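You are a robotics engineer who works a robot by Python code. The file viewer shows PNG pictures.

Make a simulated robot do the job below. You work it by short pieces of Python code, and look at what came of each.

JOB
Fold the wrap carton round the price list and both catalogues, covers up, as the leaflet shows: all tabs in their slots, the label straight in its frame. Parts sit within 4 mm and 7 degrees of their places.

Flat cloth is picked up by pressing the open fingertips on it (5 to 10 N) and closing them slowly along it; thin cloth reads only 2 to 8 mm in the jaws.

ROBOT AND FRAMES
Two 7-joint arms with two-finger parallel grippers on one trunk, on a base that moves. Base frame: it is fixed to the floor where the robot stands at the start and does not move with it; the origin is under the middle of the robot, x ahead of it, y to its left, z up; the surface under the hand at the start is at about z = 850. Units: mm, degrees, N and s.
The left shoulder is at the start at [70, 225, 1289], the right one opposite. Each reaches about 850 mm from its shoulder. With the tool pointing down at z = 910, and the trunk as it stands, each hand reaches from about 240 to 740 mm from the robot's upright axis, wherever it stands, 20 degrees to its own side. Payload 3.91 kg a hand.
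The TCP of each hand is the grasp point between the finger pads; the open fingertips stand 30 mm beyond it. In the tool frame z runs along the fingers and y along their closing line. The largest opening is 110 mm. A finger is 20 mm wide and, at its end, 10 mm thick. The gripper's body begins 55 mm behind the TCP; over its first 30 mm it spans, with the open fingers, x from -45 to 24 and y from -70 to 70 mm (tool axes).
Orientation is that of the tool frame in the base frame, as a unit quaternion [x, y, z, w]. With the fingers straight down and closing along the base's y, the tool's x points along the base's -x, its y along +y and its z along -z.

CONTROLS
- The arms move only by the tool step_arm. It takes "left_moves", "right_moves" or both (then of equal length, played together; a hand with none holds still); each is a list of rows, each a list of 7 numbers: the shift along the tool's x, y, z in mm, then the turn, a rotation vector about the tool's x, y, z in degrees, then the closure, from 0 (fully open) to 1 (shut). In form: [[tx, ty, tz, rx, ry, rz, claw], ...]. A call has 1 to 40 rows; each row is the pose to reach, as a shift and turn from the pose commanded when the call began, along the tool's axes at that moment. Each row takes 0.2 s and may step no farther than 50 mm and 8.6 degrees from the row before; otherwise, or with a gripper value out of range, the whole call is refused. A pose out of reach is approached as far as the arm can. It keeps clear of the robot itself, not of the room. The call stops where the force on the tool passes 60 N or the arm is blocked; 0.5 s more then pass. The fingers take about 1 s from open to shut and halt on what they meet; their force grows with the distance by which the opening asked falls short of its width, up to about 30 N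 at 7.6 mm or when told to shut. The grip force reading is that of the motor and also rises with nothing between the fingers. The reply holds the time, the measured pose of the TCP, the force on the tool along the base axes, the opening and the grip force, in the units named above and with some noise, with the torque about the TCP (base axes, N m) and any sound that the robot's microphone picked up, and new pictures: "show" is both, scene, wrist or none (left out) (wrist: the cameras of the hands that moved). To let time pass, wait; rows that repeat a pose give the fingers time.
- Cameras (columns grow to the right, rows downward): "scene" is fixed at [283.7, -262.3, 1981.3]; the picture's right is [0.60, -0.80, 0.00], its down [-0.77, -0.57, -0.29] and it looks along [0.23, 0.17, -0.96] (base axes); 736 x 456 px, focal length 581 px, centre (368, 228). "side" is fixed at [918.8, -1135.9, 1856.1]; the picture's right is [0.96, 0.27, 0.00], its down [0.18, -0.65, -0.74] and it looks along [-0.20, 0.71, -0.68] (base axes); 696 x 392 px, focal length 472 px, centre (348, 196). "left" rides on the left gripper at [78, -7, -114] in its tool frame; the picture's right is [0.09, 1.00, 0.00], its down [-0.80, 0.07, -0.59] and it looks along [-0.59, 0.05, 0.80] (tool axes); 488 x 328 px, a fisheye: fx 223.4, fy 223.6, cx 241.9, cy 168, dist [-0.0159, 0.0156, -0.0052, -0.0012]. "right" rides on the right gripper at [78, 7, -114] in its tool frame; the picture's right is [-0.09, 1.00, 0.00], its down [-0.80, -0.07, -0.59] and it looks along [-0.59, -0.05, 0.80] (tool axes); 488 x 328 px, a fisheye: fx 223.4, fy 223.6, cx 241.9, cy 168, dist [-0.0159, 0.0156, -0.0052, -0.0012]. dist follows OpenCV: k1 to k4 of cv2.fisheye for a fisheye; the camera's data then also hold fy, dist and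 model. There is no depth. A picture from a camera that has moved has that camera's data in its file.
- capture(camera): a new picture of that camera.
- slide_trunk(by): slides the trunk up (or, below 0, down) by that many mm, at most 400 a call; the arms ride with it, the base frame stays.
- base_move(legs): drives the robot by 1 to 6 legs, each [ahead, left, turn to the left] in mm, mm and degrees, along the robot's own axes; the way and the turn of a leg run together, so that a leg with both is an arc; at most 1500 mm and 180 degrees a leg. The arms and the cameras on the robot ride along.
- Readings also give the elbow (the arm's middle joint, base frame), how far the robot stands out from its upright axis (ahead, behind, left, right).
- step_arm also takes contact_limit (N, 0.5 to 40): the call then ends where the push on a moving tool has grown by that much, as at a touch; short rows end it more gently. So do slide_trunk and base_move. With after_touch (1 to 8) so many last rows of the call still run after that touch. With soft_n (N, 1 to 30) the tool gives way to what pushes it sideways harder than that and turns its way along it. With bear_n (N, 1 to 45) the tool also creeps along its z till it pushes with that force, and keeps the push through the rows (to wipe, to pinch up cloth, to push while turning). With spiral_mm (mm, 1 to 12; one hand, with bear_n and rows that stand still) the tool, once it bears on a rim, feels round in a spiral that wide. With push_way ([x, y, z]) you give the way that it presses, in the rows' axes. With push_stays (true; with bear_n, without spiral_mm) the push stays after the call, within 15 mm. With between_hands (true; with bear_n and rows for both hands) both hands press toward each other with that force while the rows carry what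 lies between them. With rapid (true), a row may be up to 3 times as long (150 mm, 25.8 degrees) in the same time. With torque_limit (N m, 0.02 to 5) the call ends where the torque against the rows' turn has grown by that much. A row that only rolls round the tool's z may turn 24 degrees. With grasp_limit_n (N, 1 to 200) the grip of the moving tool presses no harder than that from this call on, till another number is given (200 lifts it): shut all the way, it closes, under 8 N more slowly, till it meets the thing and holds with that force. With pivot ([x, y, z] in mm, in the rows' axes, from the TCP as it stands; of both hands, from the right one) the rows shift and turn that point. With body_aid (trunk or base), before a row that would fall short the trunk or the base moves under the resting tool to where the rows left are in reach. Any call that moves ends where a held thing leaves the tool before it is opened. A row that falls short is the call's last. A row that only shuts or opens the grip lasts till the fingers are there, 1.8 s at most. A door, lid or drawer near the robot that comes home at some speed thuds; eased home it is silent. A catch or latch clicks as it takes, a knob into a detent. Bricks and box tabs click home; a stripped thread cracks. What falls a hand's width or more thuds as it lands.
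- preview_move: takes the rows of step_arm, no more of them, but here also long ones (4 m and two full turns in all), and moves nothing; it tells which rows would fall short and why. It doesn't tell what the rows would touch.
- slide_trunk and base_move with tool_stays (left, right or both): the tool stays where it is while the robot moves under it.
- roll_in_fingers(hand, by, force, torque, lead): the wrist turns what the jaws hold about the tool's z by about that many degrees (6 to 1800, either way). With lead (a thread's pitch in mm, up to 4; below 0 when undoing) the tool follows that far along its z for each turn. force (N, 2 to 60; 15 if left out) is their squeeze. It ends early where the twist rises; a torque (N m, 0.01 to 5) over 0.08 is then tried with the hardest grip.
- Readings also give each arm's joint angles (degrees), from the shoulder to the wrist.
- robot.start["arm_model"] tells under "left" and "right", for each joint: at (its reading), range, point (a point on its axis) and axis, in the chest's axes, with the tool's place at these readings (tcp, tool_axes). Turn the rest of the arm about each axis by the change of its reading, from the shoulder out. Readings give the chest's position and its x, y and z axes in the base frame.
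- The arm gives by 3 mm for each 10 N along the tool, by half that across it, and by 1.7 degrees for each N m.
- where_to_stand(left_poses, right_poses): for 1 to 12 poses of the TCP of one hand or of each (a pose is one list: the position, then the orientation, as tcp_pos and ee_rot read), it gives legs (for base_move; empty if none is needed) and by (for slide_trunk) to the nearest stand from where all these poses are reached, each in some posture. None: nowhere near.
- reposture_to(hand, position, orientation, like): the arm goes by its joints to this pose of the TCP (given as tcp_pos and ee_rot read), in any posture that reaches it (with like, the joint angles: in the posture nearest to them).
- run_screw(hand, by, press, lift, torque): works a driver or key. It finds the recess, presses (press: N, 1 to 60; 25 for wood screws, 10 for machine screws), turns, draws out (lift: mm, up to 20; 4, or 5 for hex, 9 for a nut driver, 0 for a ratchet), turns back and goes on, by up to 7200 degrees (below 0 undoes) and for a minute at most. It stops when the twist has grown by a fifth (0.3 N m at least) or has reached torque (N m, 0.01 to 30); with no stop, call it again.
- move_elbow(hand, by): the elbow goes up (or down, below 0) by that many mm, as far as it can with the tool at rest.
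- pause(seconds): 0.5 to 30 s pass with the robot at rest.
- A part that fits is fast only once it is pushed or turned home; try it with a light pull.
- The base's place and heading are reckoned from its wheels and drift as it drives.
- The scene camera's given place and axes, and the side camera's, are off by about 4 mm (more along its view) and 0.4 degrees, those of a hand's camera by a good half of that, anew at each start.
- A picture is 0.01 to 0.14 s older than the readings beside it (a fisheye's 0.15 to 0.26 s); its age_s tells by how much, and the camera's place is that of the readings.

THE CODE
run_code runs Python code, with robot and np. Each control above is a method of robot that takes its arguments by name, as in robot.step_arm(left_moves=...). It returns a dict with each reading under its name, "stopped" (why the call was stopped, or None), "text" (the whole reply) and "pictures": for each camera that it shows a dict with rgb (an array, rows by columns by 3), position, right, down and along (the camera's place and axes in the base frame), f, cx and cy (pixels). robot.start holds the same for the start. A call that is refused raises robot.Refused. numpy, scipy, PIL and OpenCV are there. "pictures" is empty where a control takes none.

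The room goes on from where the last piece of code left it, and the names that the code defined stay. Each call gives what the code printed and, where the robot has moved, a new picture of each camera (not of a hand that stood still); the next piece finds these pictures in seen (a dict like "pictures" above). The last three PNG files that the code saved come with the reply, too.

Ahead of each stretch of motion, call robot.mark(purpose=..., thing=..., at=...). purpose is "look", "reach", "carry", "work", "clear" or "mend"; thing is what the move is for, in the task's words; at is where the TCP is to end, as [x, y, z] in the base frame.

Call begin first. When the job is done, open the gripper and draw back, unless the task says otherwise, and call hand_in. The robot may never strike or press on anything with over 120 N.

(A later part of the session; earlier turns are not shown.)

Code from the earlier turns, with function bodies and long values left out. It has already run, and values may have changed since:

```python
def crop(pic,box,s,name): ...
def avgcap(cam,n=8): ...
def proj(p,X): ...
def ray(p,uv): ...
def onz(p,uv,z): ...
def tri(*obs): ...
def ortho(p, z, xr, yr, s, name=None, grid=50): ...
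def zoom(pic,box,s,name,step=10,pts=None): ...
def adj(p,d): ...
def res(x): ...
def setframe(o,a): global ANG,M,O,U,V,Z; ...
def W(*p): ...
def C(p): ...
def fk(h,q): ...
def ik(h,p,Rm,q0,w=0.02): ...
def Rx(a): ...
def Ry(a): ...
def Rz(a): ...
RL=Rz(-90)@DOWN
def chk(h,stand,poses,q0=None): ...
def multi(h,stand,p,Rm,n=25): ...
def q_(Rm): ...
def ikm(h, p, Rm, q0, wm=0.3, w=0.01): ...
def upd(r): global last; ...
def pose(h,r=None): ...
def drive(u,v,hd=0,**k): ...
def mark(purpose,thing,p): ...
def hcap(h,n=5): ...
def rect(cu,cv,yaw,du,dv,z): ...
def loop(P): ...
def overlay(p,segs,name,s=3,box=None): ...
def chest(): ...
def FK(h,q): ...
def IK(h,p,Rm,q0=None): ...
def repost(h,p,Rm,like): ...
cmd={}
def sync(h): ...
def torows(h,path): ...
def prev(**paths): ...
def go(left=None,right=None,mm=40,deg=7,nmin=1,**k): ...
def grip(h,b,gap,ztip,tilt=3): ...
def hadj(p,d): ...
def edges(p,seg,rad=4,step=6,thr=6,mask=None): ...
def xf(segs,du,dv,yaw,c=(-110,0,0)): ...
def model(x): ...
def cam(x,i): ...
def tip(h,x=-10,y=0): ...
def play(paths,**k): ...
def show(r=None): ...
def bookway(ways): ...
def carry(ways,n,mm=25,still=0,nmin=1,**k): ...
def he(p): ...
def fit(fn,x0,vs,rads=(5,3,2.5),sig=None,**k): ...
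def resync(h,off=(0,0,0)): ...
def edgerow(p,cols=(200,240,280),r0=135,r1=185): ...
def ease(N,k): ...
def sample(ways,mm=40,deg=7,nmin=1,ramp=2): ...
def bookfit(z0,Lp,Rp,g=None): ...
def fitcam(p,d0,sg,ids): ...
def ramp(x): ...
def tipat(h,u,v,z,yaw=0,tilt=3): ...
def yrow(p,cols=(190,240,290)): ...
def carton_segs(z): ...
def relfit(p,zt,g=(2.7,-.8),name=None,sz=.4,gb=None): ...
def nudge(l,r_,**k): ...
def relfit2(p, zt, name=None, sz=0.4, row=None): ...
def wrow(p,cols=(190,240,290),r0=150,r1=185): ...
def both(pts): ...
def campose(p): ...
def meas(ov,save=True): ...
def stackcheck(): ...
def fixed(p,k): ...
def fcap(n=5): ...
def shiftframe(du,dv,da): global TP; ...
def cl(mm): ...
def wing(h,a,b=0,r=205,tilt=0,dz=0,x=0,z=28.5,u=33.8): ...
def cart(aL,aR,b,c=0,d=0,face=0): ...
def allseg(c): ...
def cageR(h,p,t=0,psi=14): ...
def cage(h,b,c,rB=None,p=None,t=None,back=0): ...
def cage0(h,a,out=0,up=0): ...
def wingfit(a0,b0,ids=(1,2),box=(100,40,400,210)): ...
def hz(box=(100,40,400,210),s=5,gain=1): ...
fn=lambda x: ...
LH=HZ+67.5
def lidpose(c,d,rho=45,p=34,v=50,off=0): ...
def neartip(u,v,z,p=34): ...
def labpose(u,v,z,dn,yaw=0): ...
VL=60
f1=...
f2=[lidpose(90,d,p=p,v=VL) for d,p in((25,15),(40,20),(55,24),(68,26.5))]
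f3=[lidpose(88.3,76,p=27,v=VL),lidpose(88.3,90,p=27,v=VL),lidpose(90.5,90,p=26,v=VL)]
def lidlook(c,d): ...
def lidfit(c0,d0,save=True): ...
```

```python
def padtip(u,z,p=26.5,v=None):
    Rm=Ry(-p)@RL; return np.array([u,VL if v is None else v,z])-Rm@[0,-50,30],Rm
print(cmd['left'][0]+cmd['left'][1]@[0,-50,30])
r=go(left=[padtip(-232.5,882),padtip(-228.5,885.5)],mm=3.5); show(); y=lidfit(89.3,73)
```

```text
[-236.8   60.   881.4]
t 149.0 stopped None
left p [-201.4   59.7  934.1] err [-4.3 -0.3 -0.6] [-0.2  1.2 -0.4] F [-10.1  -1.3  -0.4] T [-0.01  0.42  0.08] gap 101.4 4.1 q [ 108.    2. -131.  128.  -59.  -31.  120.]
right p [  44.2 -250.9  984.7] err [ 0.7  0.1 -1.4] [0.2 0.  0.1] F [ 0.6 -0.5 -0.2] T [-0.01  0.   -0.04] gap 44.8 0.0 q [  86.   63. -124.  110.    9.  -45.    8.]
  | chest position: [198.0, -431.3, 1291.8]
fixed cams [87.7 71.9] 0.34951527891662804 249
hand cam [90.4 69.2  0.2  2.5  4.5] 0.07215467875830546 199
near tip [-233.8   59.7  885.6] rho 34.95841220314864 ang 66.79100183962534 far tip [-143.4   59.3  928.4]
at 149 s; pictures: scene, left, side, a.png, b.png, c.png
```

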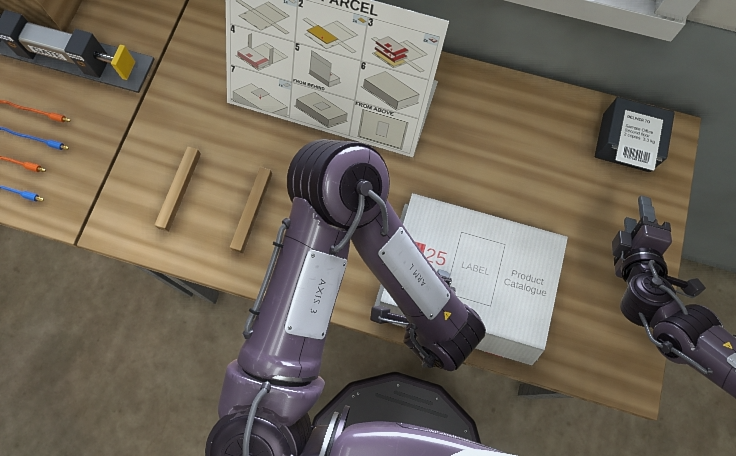

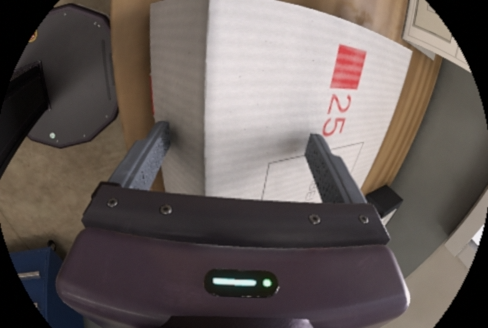

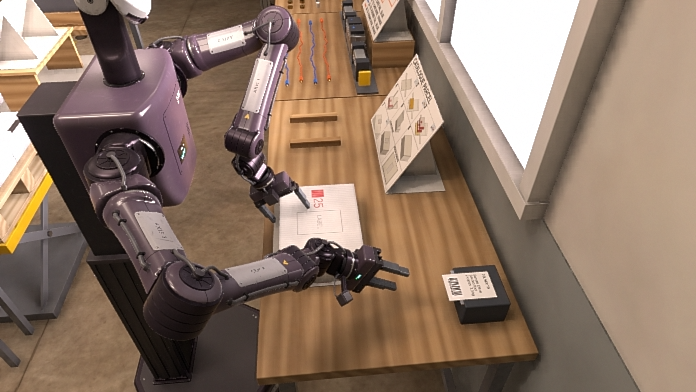

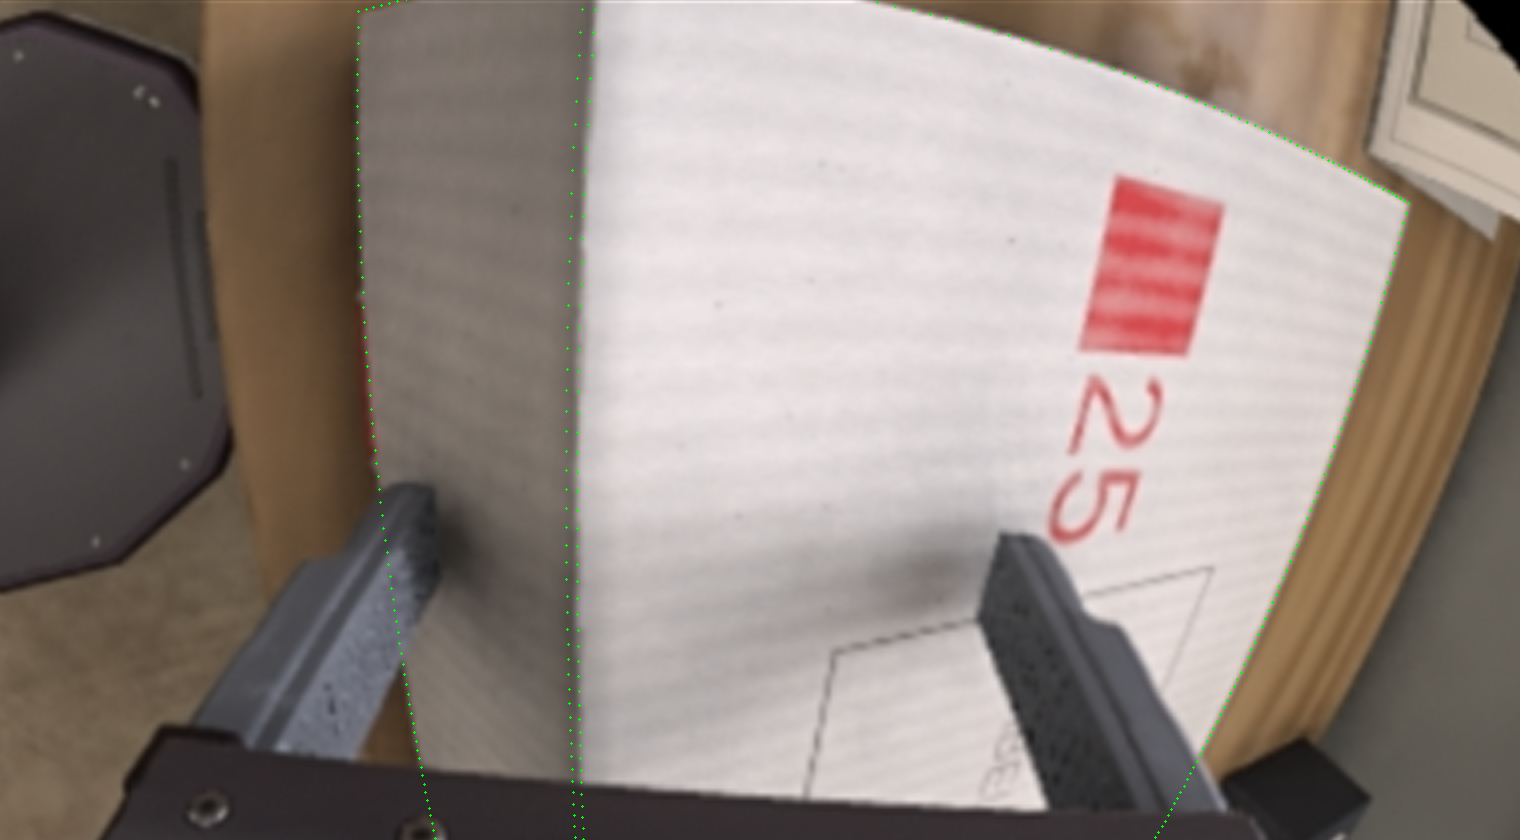

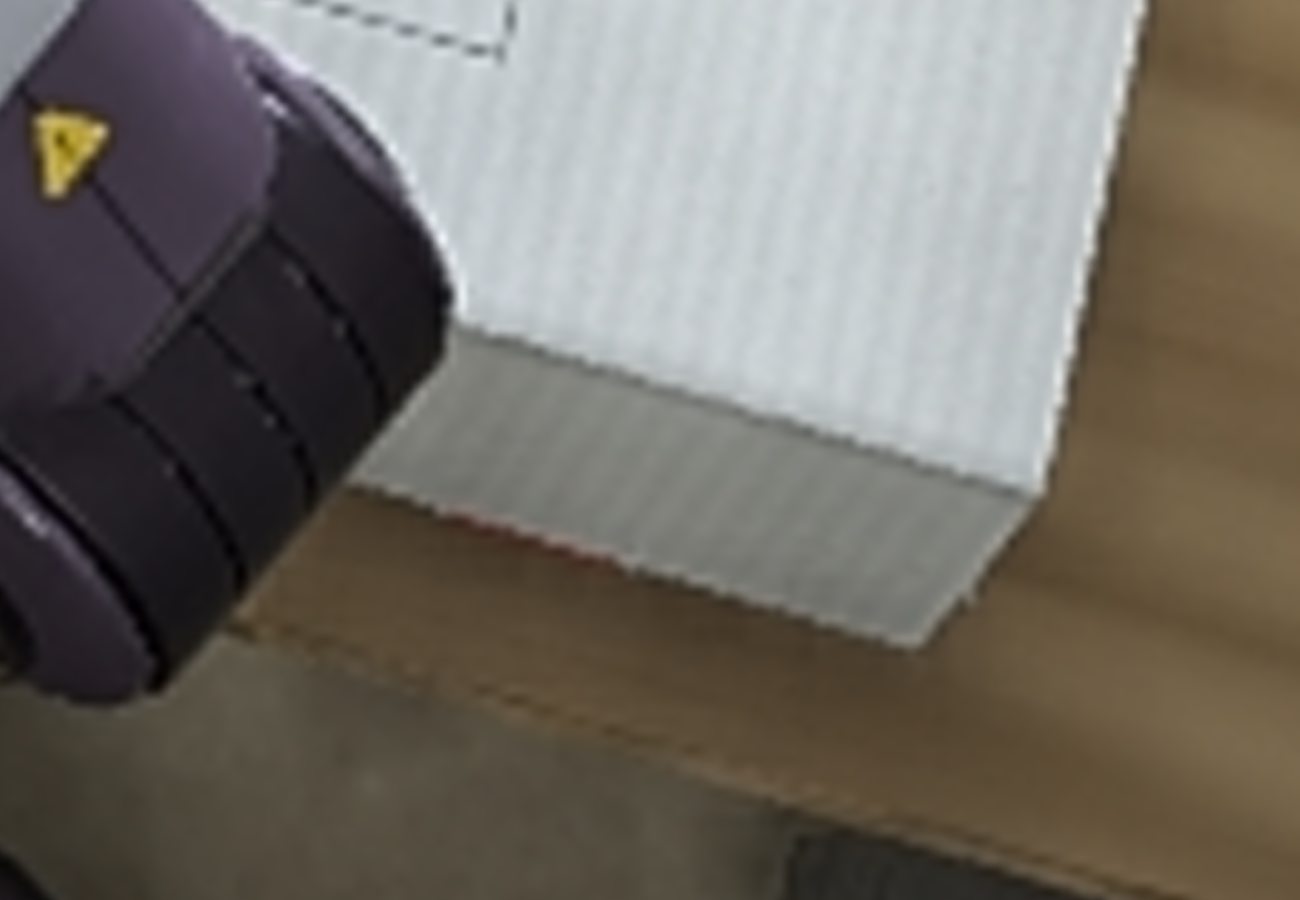

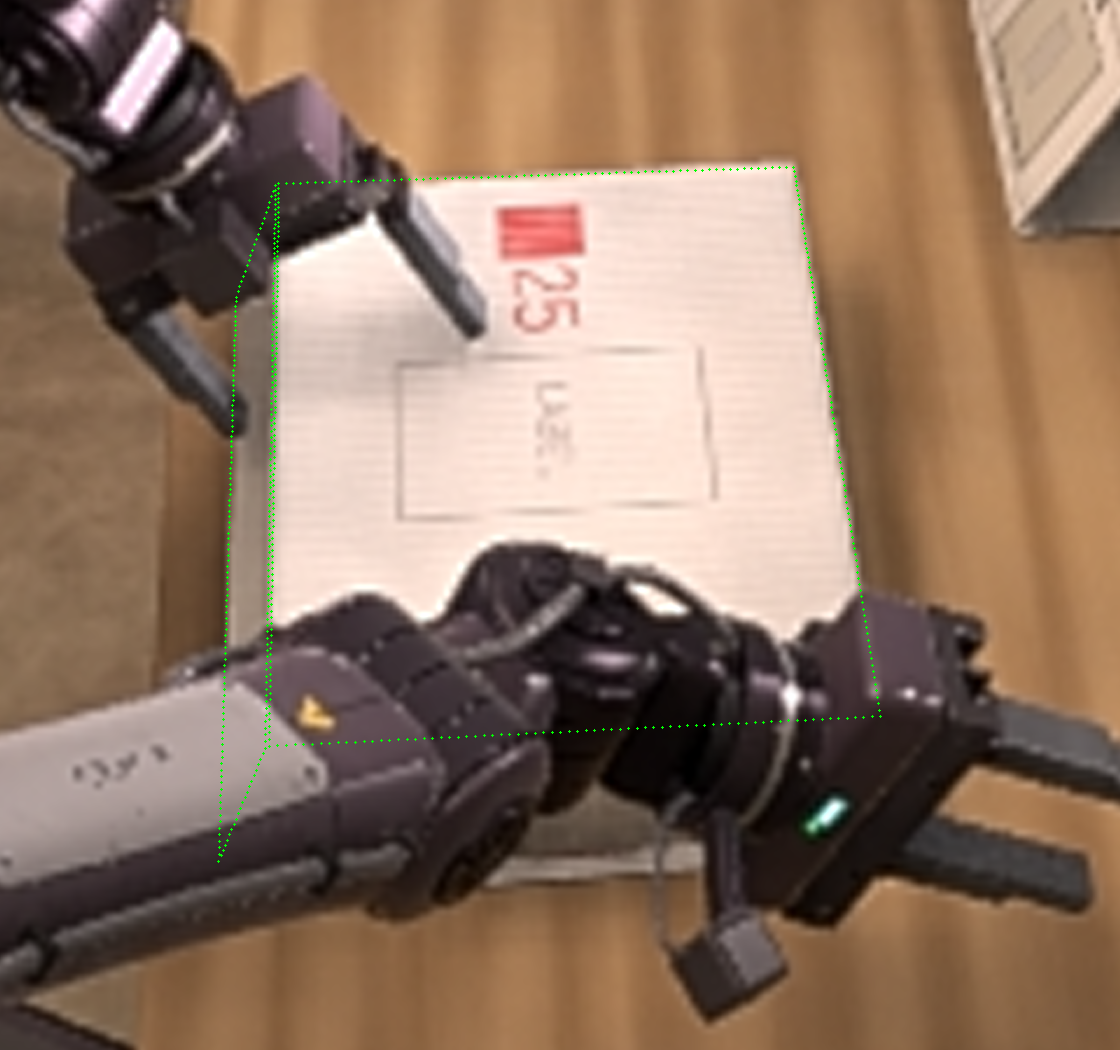

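```python
y=lidfit(90,70); show()
```

```text
fixed cams [87.8 71.6] 0.38279083340723175 244
hand cam [90.4 69.1  0.2  2.5  4.5] 0.07217295231962566 199
near tip [-233.8   59.7  885.6] rho 34.95356384562942 ang 66.78753442794368 far tip [-143.4   59.3  928.4]
t 149.0 stopped None
left p [-201.4   59.7  934.1] err [-4.3 -0.3 -0.6] [-0.2  1.2 -0.4] F [-10.1  -1.3  -0.4] T [-0.01  0.42  0.08] gap 101.4 4.1 q [ 108.    2. -131.  128.  -59.  -31.  120.]
right p [  44.2 -250.9  984.7] err [ 0.7  0.1 -1.4] [0.2 0.  0.1] F [ 0.6 -0.5 -0.2] T [-0.01  0.   -0.04] gap 44.8 0.0 q [  86.   63. -124.  110.    9.  -45.    8.]
  | chest position: [198.0, -431.3, 1291.8]
at 149 s; pictures: a.png, b.png, c.png
```

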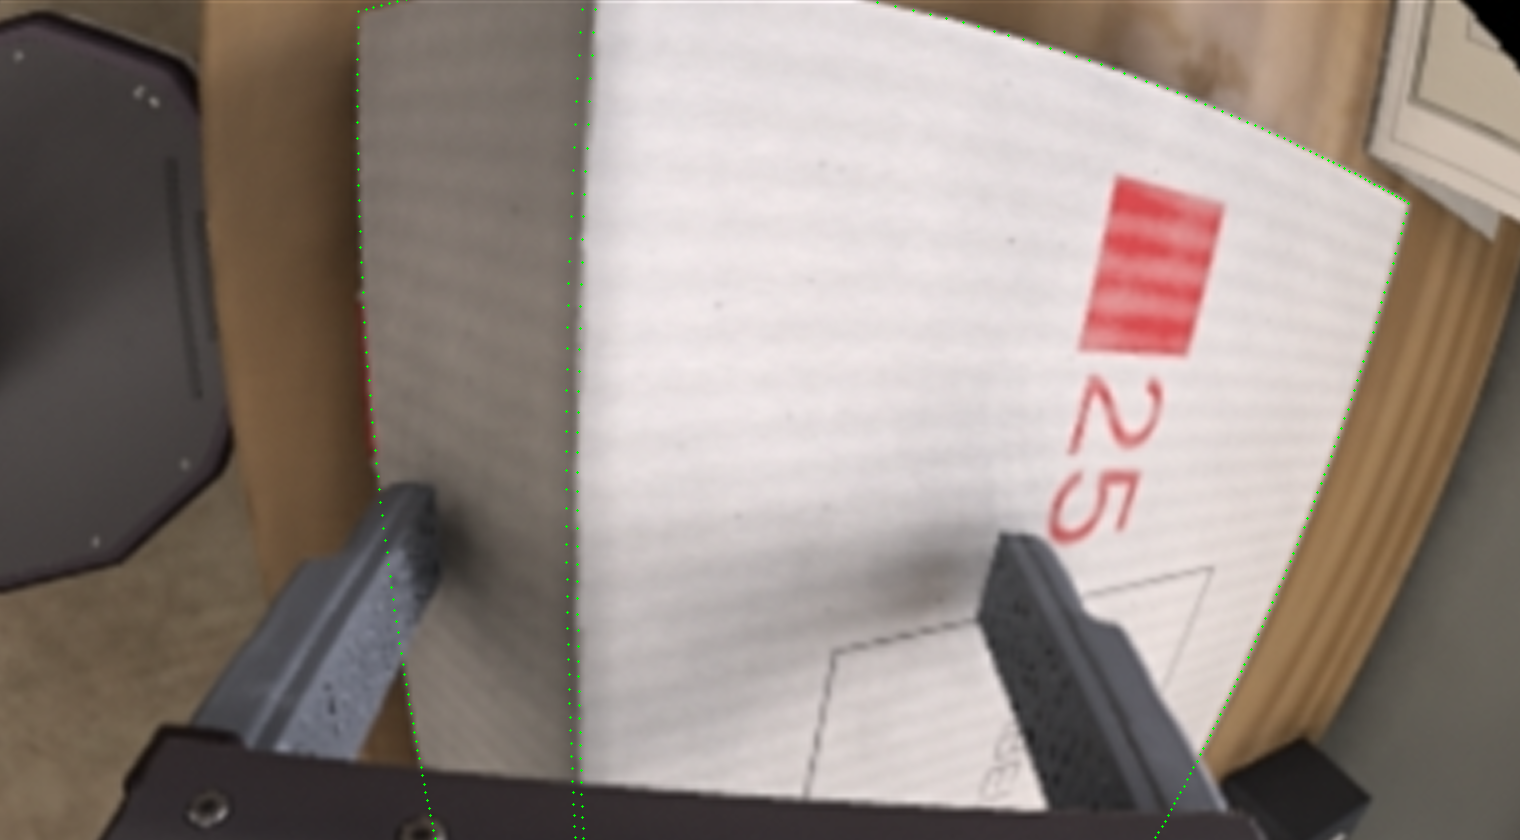

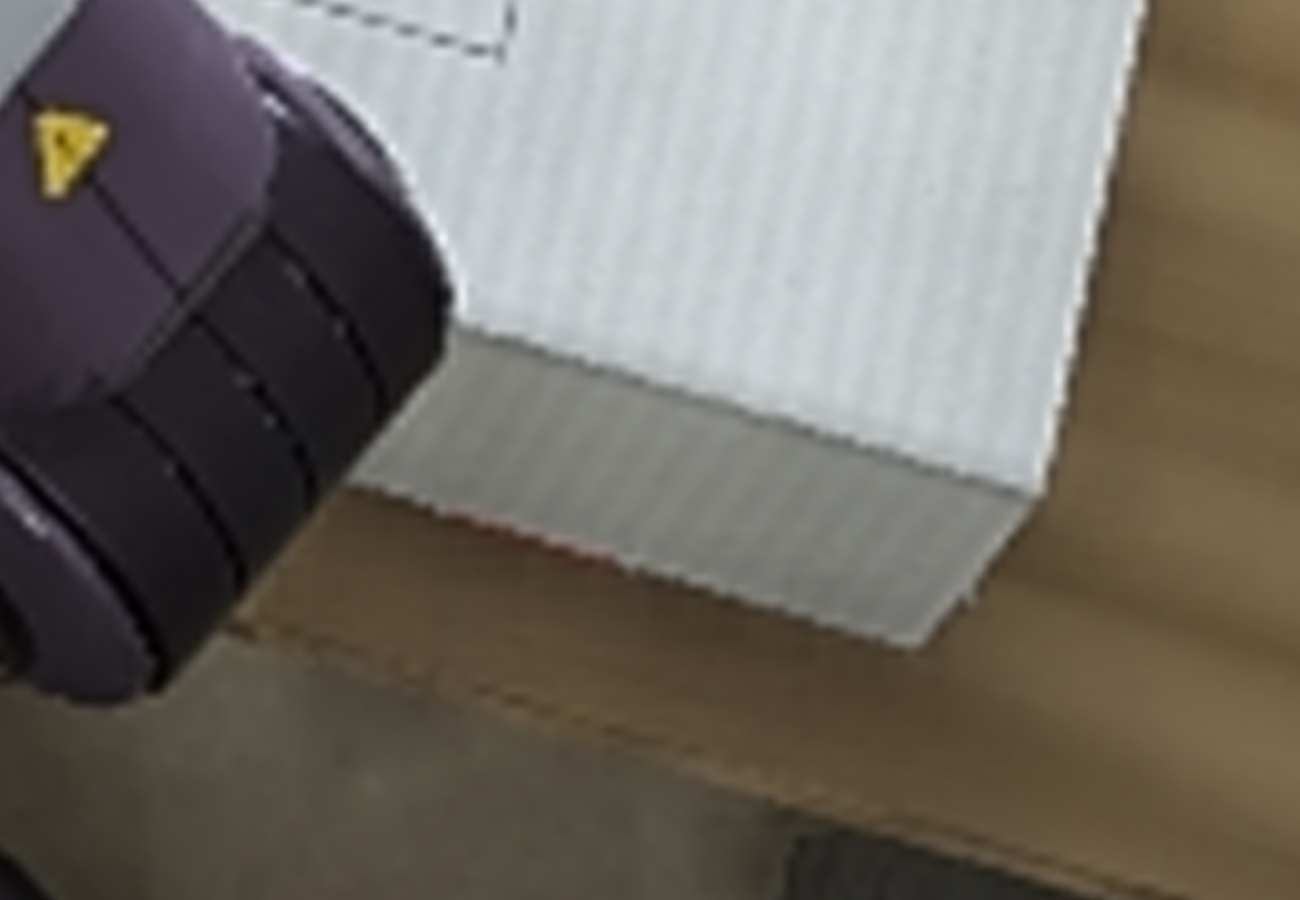

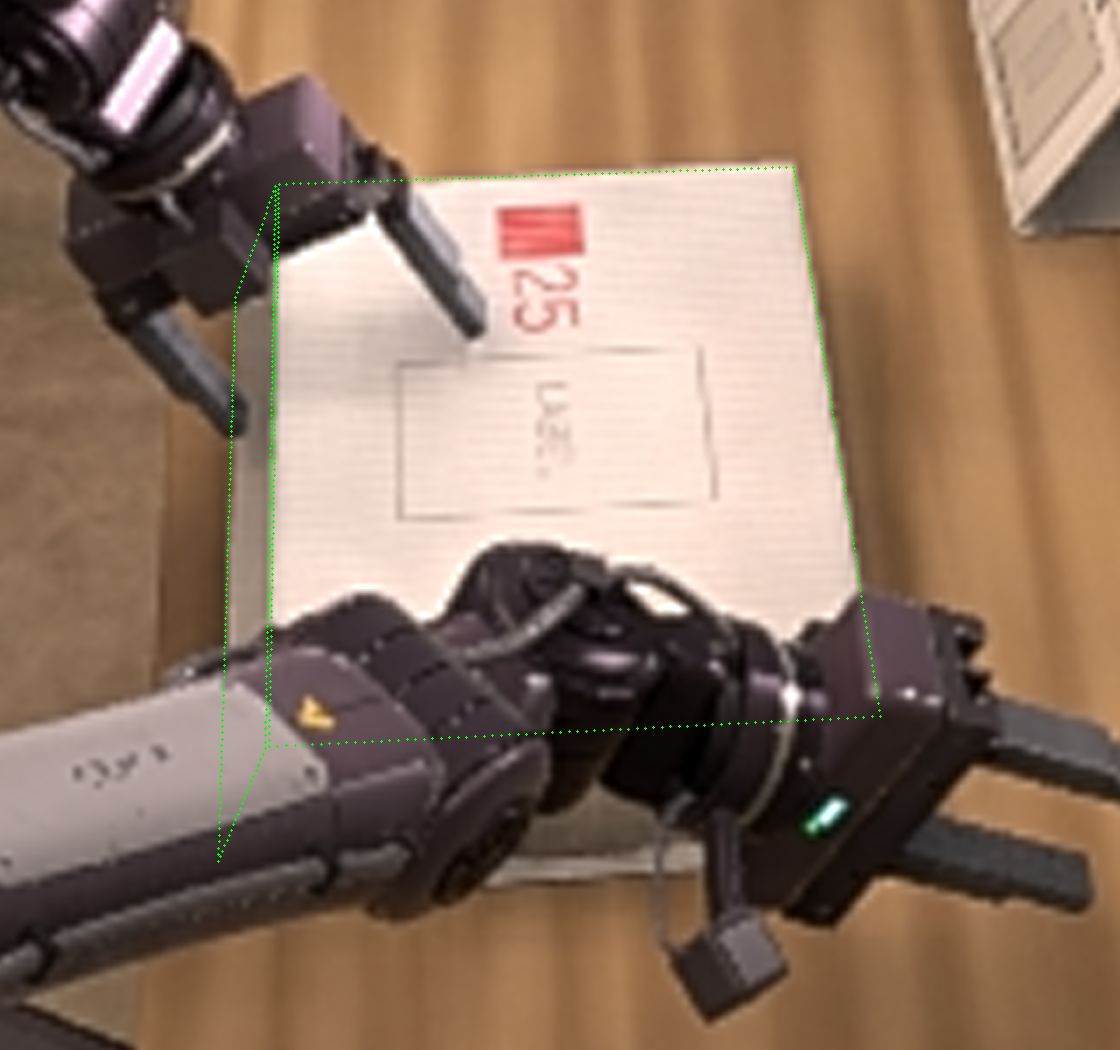

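```python
p,Rm=padtip(-220,887.5)
mark('work','front flap',p)
go(left=[padtip(-225,887),padtip(-220,887.5)],mm=3,nmin=4); show(); y=lidfit(89,80)
```

```text
t 150.0 stopped None
left p [-194.1   58.7  934.9] err [-5.5 -1.3 -1.8] [-0.2  1.2 -0.4] F [-8.5 -0.9 -0.2] T [-0.02  0.39  0.07] gap 100.9 3.6 q [ 109.    3. -131.  128.  -58.  -30.  118.]
right p [  44.5 -250.8  984.6] err [ 0.9  0.2 -1.5] [0.2 0.  0.1] F [ 0.8 -0.7 -0.2] T [ 0.04 -0.01  0.02] gap 44.8 0.0 q [  86.   63. -124.  110.    9.  -45.    8.]
  | chest position: [198.3, -431.0, 1291.8]
fixed cams [86.6 83.4] 0.4518144748564308 197
hand cam [89.3 81.   1.9  1.7  3.1] 0.06722589098353596 198
near tip [-226.5   58.7  886.4] rho 36.01891883105501 ang 79.62935560323375 far tip [-136.1   58.2  929.2]
at 150 s; pictures: scene, left, side, a.png, b.png, c.png
```

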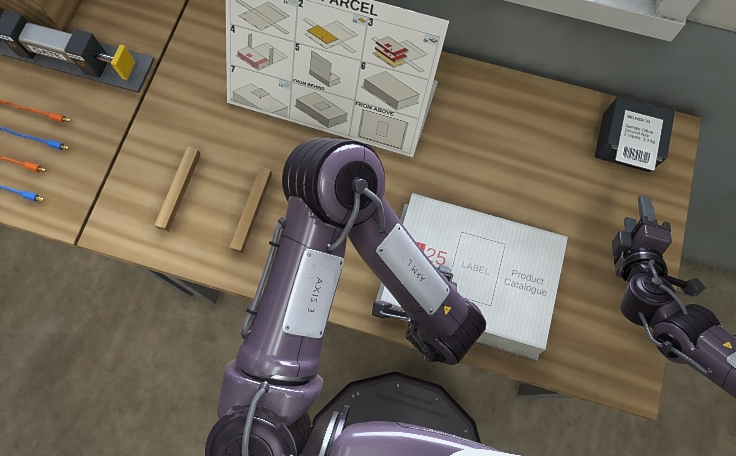

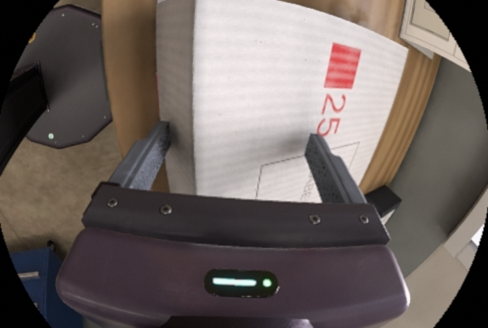

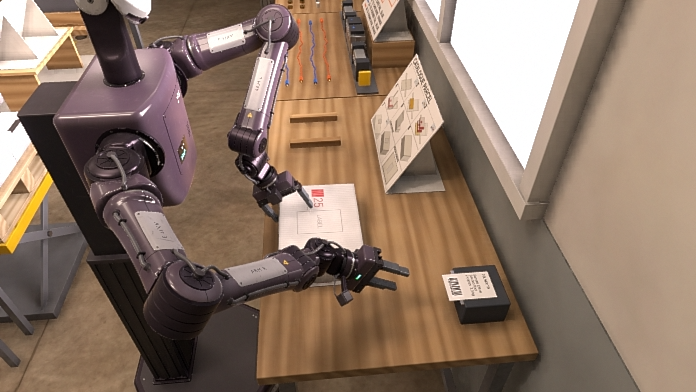

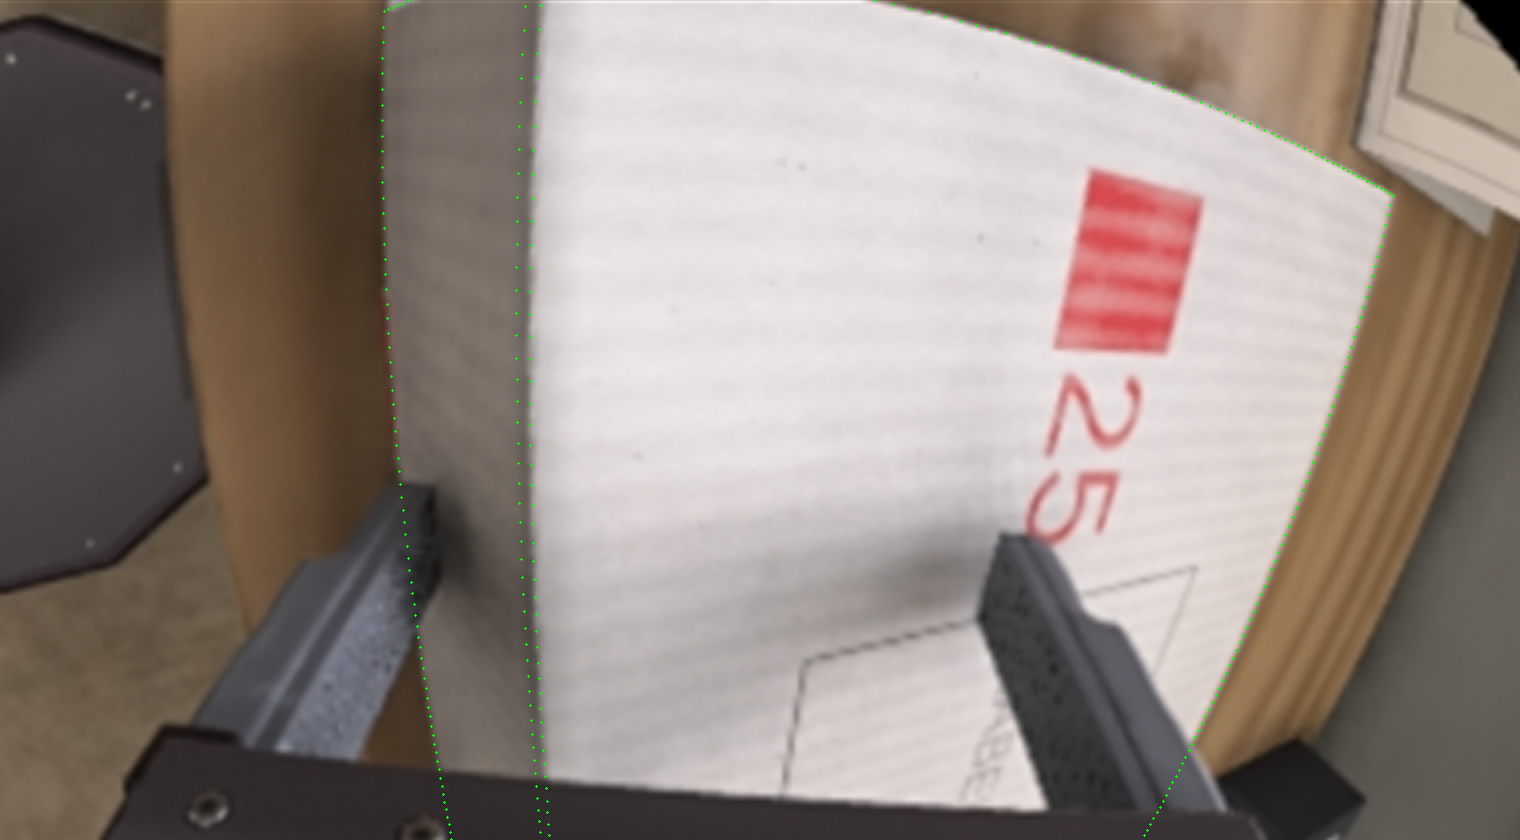

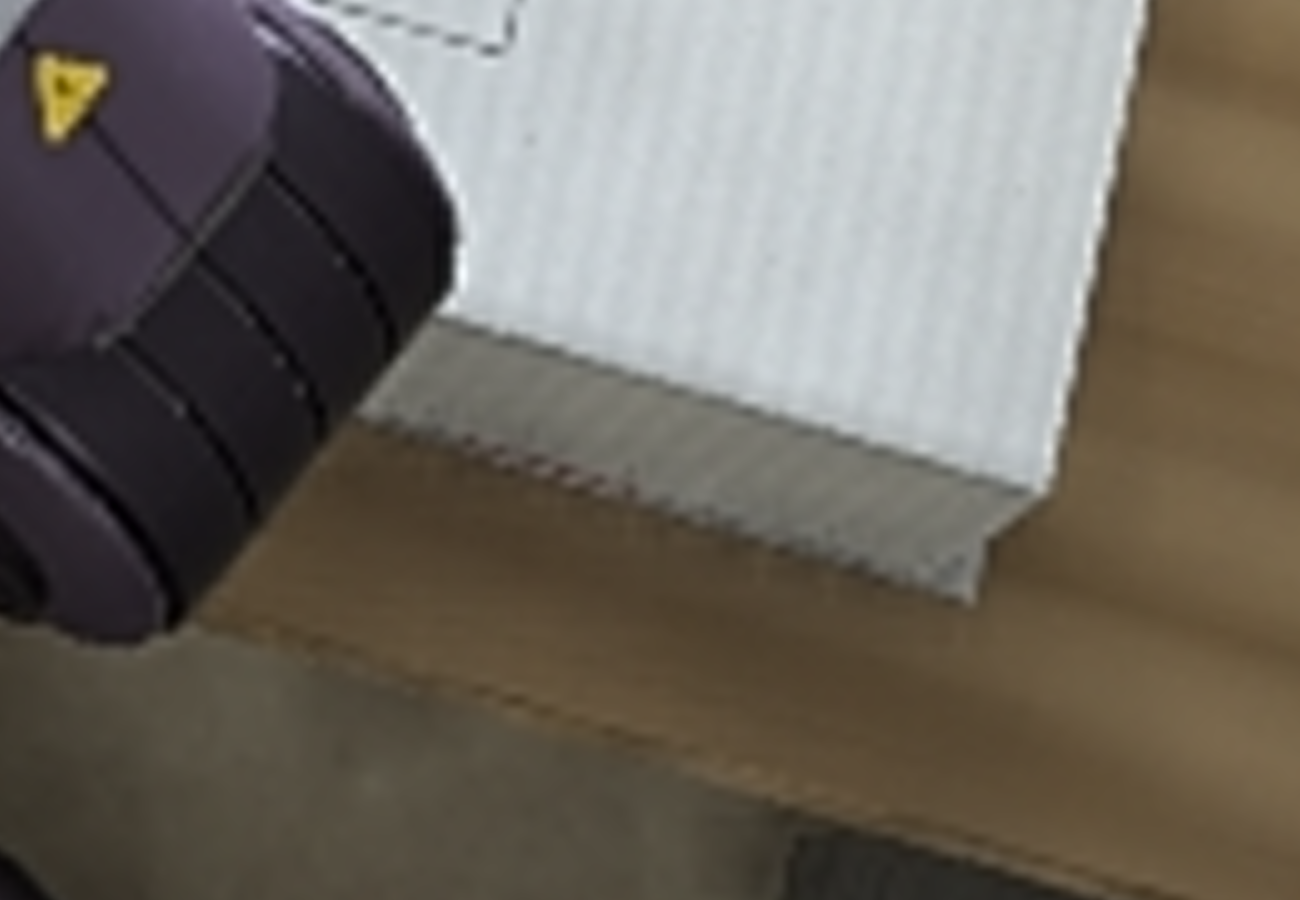

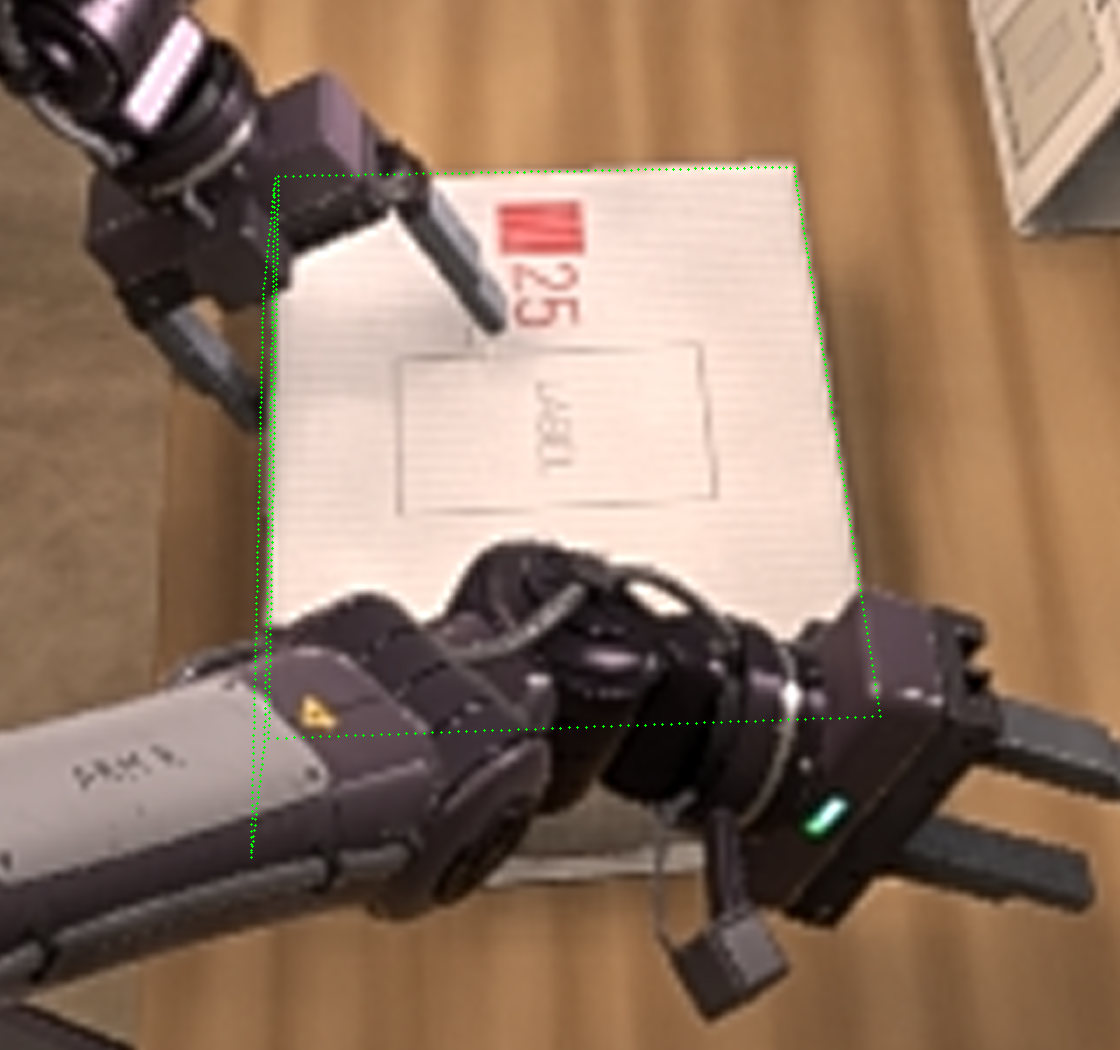

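```python
p,Rm=padtip(-214.5,886.5)
mark('work','front flap',p)
go(left=[padtip(-217,887.5),padtip(-214.5,886.5)],mm=3,nmin=3); show(); y=lidfit(89,89)
```

```text
t 151.1 stopped None
left p [-188.1   58.8  936.7] err [-5.  -1.2  1. ] [-0.1  1.  -0.4] F [-7.2 -0.5  0.2] T [-0.    0.34  0.05] gap 101.2 3.9 q [ 109.    4. -132.  127.  -58.  -30.  116.]
right p [  44.4 -251.   984.5] err [ 0.9  0.  -1.6] [0.2 0.  0.1] F [-0.2  0.3 -1.1] T [-0.01  0.01 -0.01] gap 44.8 0.0 q [  86.   63. -124.  110.    9.  -45.    8.]
  | chest position: [198.4, -431.1, 1291.8]
fixed cams [86.  88.4] 0.3200542634136511 231
hand cam [89.1 82.   1.1  1.5  3.6] 0.067863484714941 187
near tip [-220.4   58.9  888.1] rho 34.33138774836276 ang 89.36377633611725 far tip [-130.1   58.3  931.1]
at 151 s; pictures: scene, left, side, a.png, b.png, c.png
```

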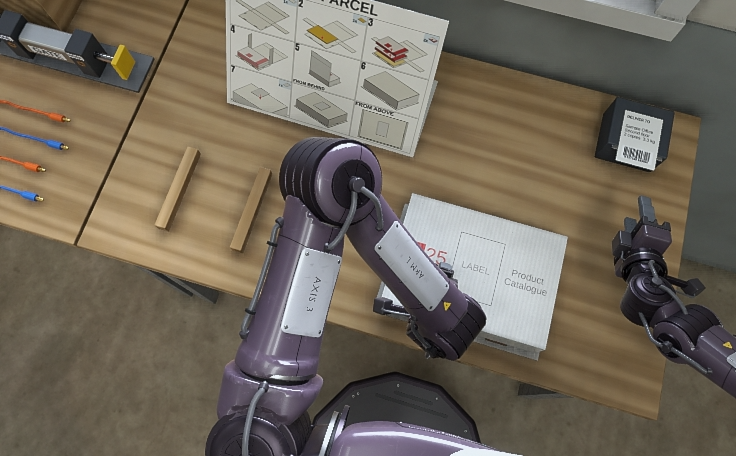

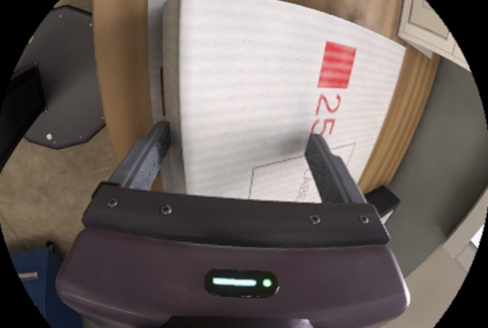

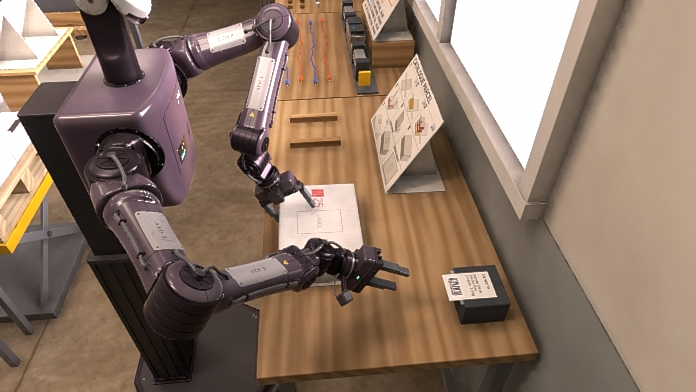

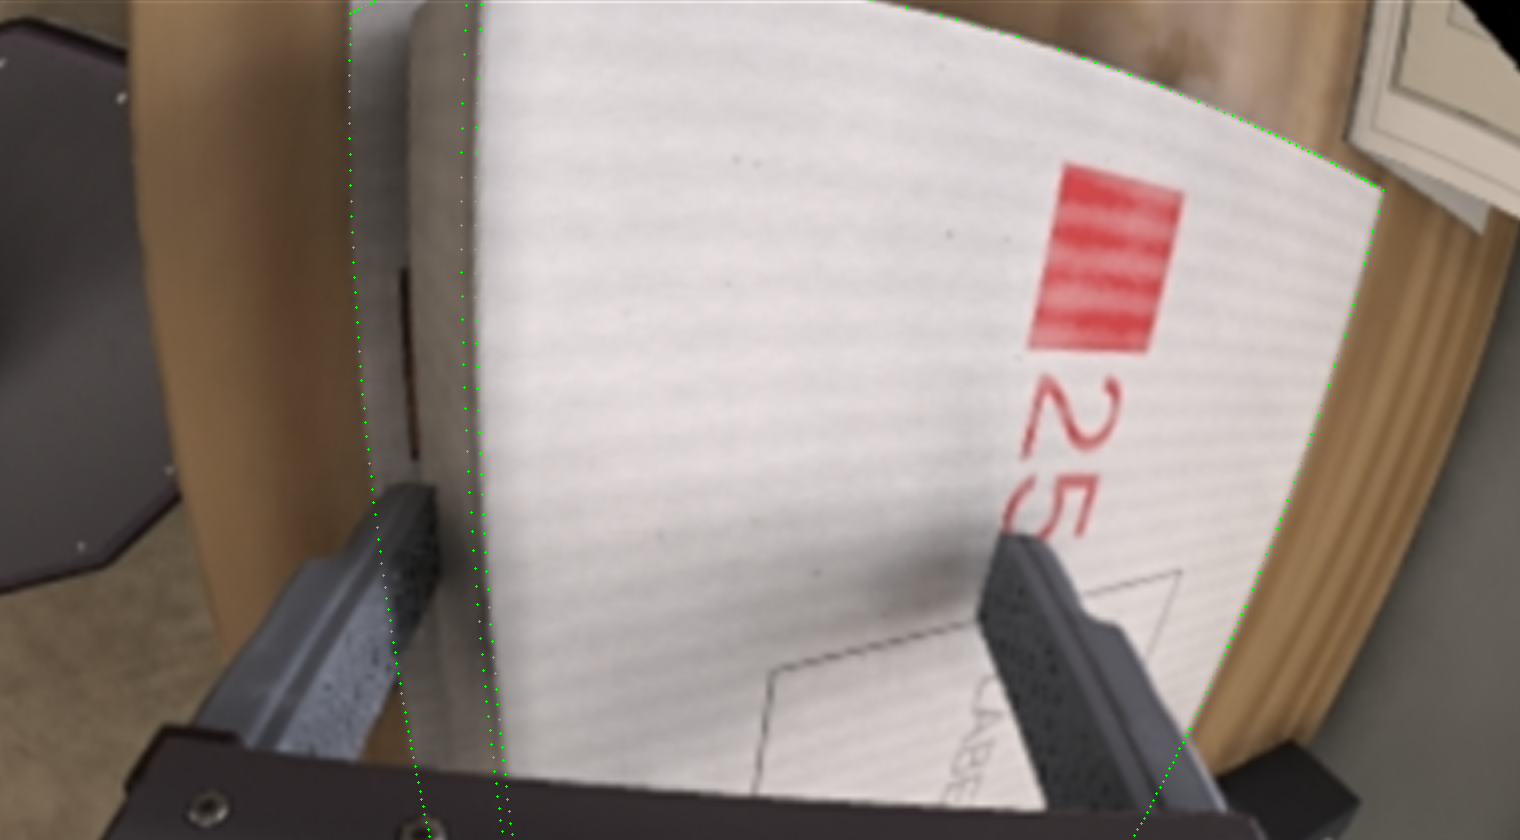

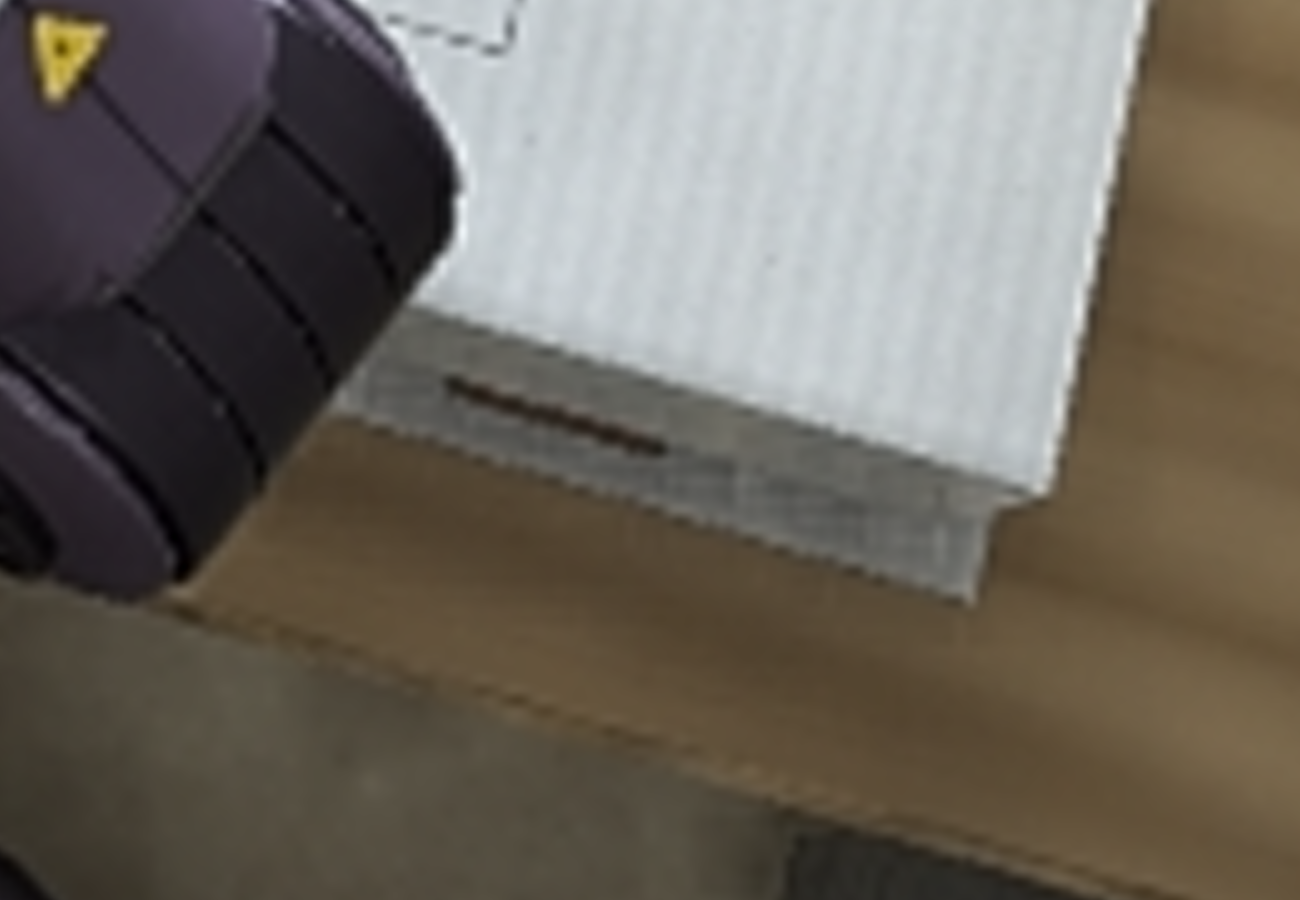

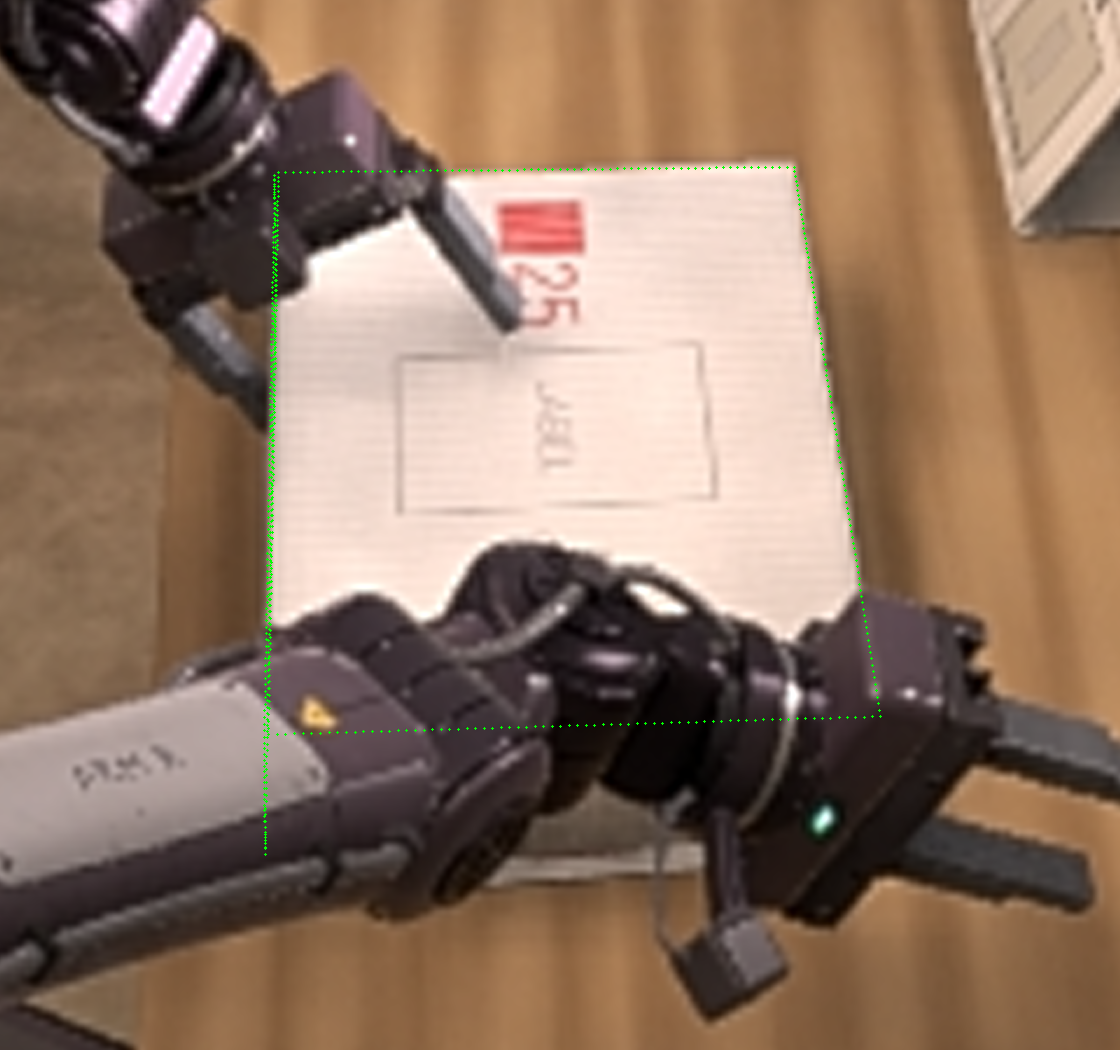

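```python
p,Rm=padtip(-215.5,877.5)
mark('work','front tabs into their slots',p)
go(left=[padtip(-215.3,883),padtip(-215.5,877.5)],mm=2.5,nmin=4); show(); y=lidfit(90,90)
```

```text
t 152.4 stopped None
left p [-187.9   59.5  929.9] err [-3.8 -0.5  3.2] [-0.1  0.6 -0.3] F [-7.7  0.5  8.3] T [-0.04  0.25  0.03] gap 101.0 2.9 q [ 108.    3. -132.  126.  -58.  -31.  116.]
right p [  43.2 -251.5  984.1] err [-0.3 -0.5 -2. ] [0.2 0.  0.1] F [-0.6 -0.3 -0.6] T [-0.   -0.04  0.  ] gap 44.8 0.0 q [  86.   63. -124.  110.    9.  -45.    8.]
  | chest position: [197.6, -431.1, 1292.0]
fixed cams [87.2 92.9] 0.3146501552855624 188
hand cam [89.9 92.5 -0.3  1.4  2.8] 0.0722576706687468 182
near tip [-219.8   59.6  881.1] rho 38.48737506598269 ang 90.27414702917461 far tip [-129.8   59.2  924.7]
at 152 s; pictures: scene, left, side, a.png, b.png, c.png
```

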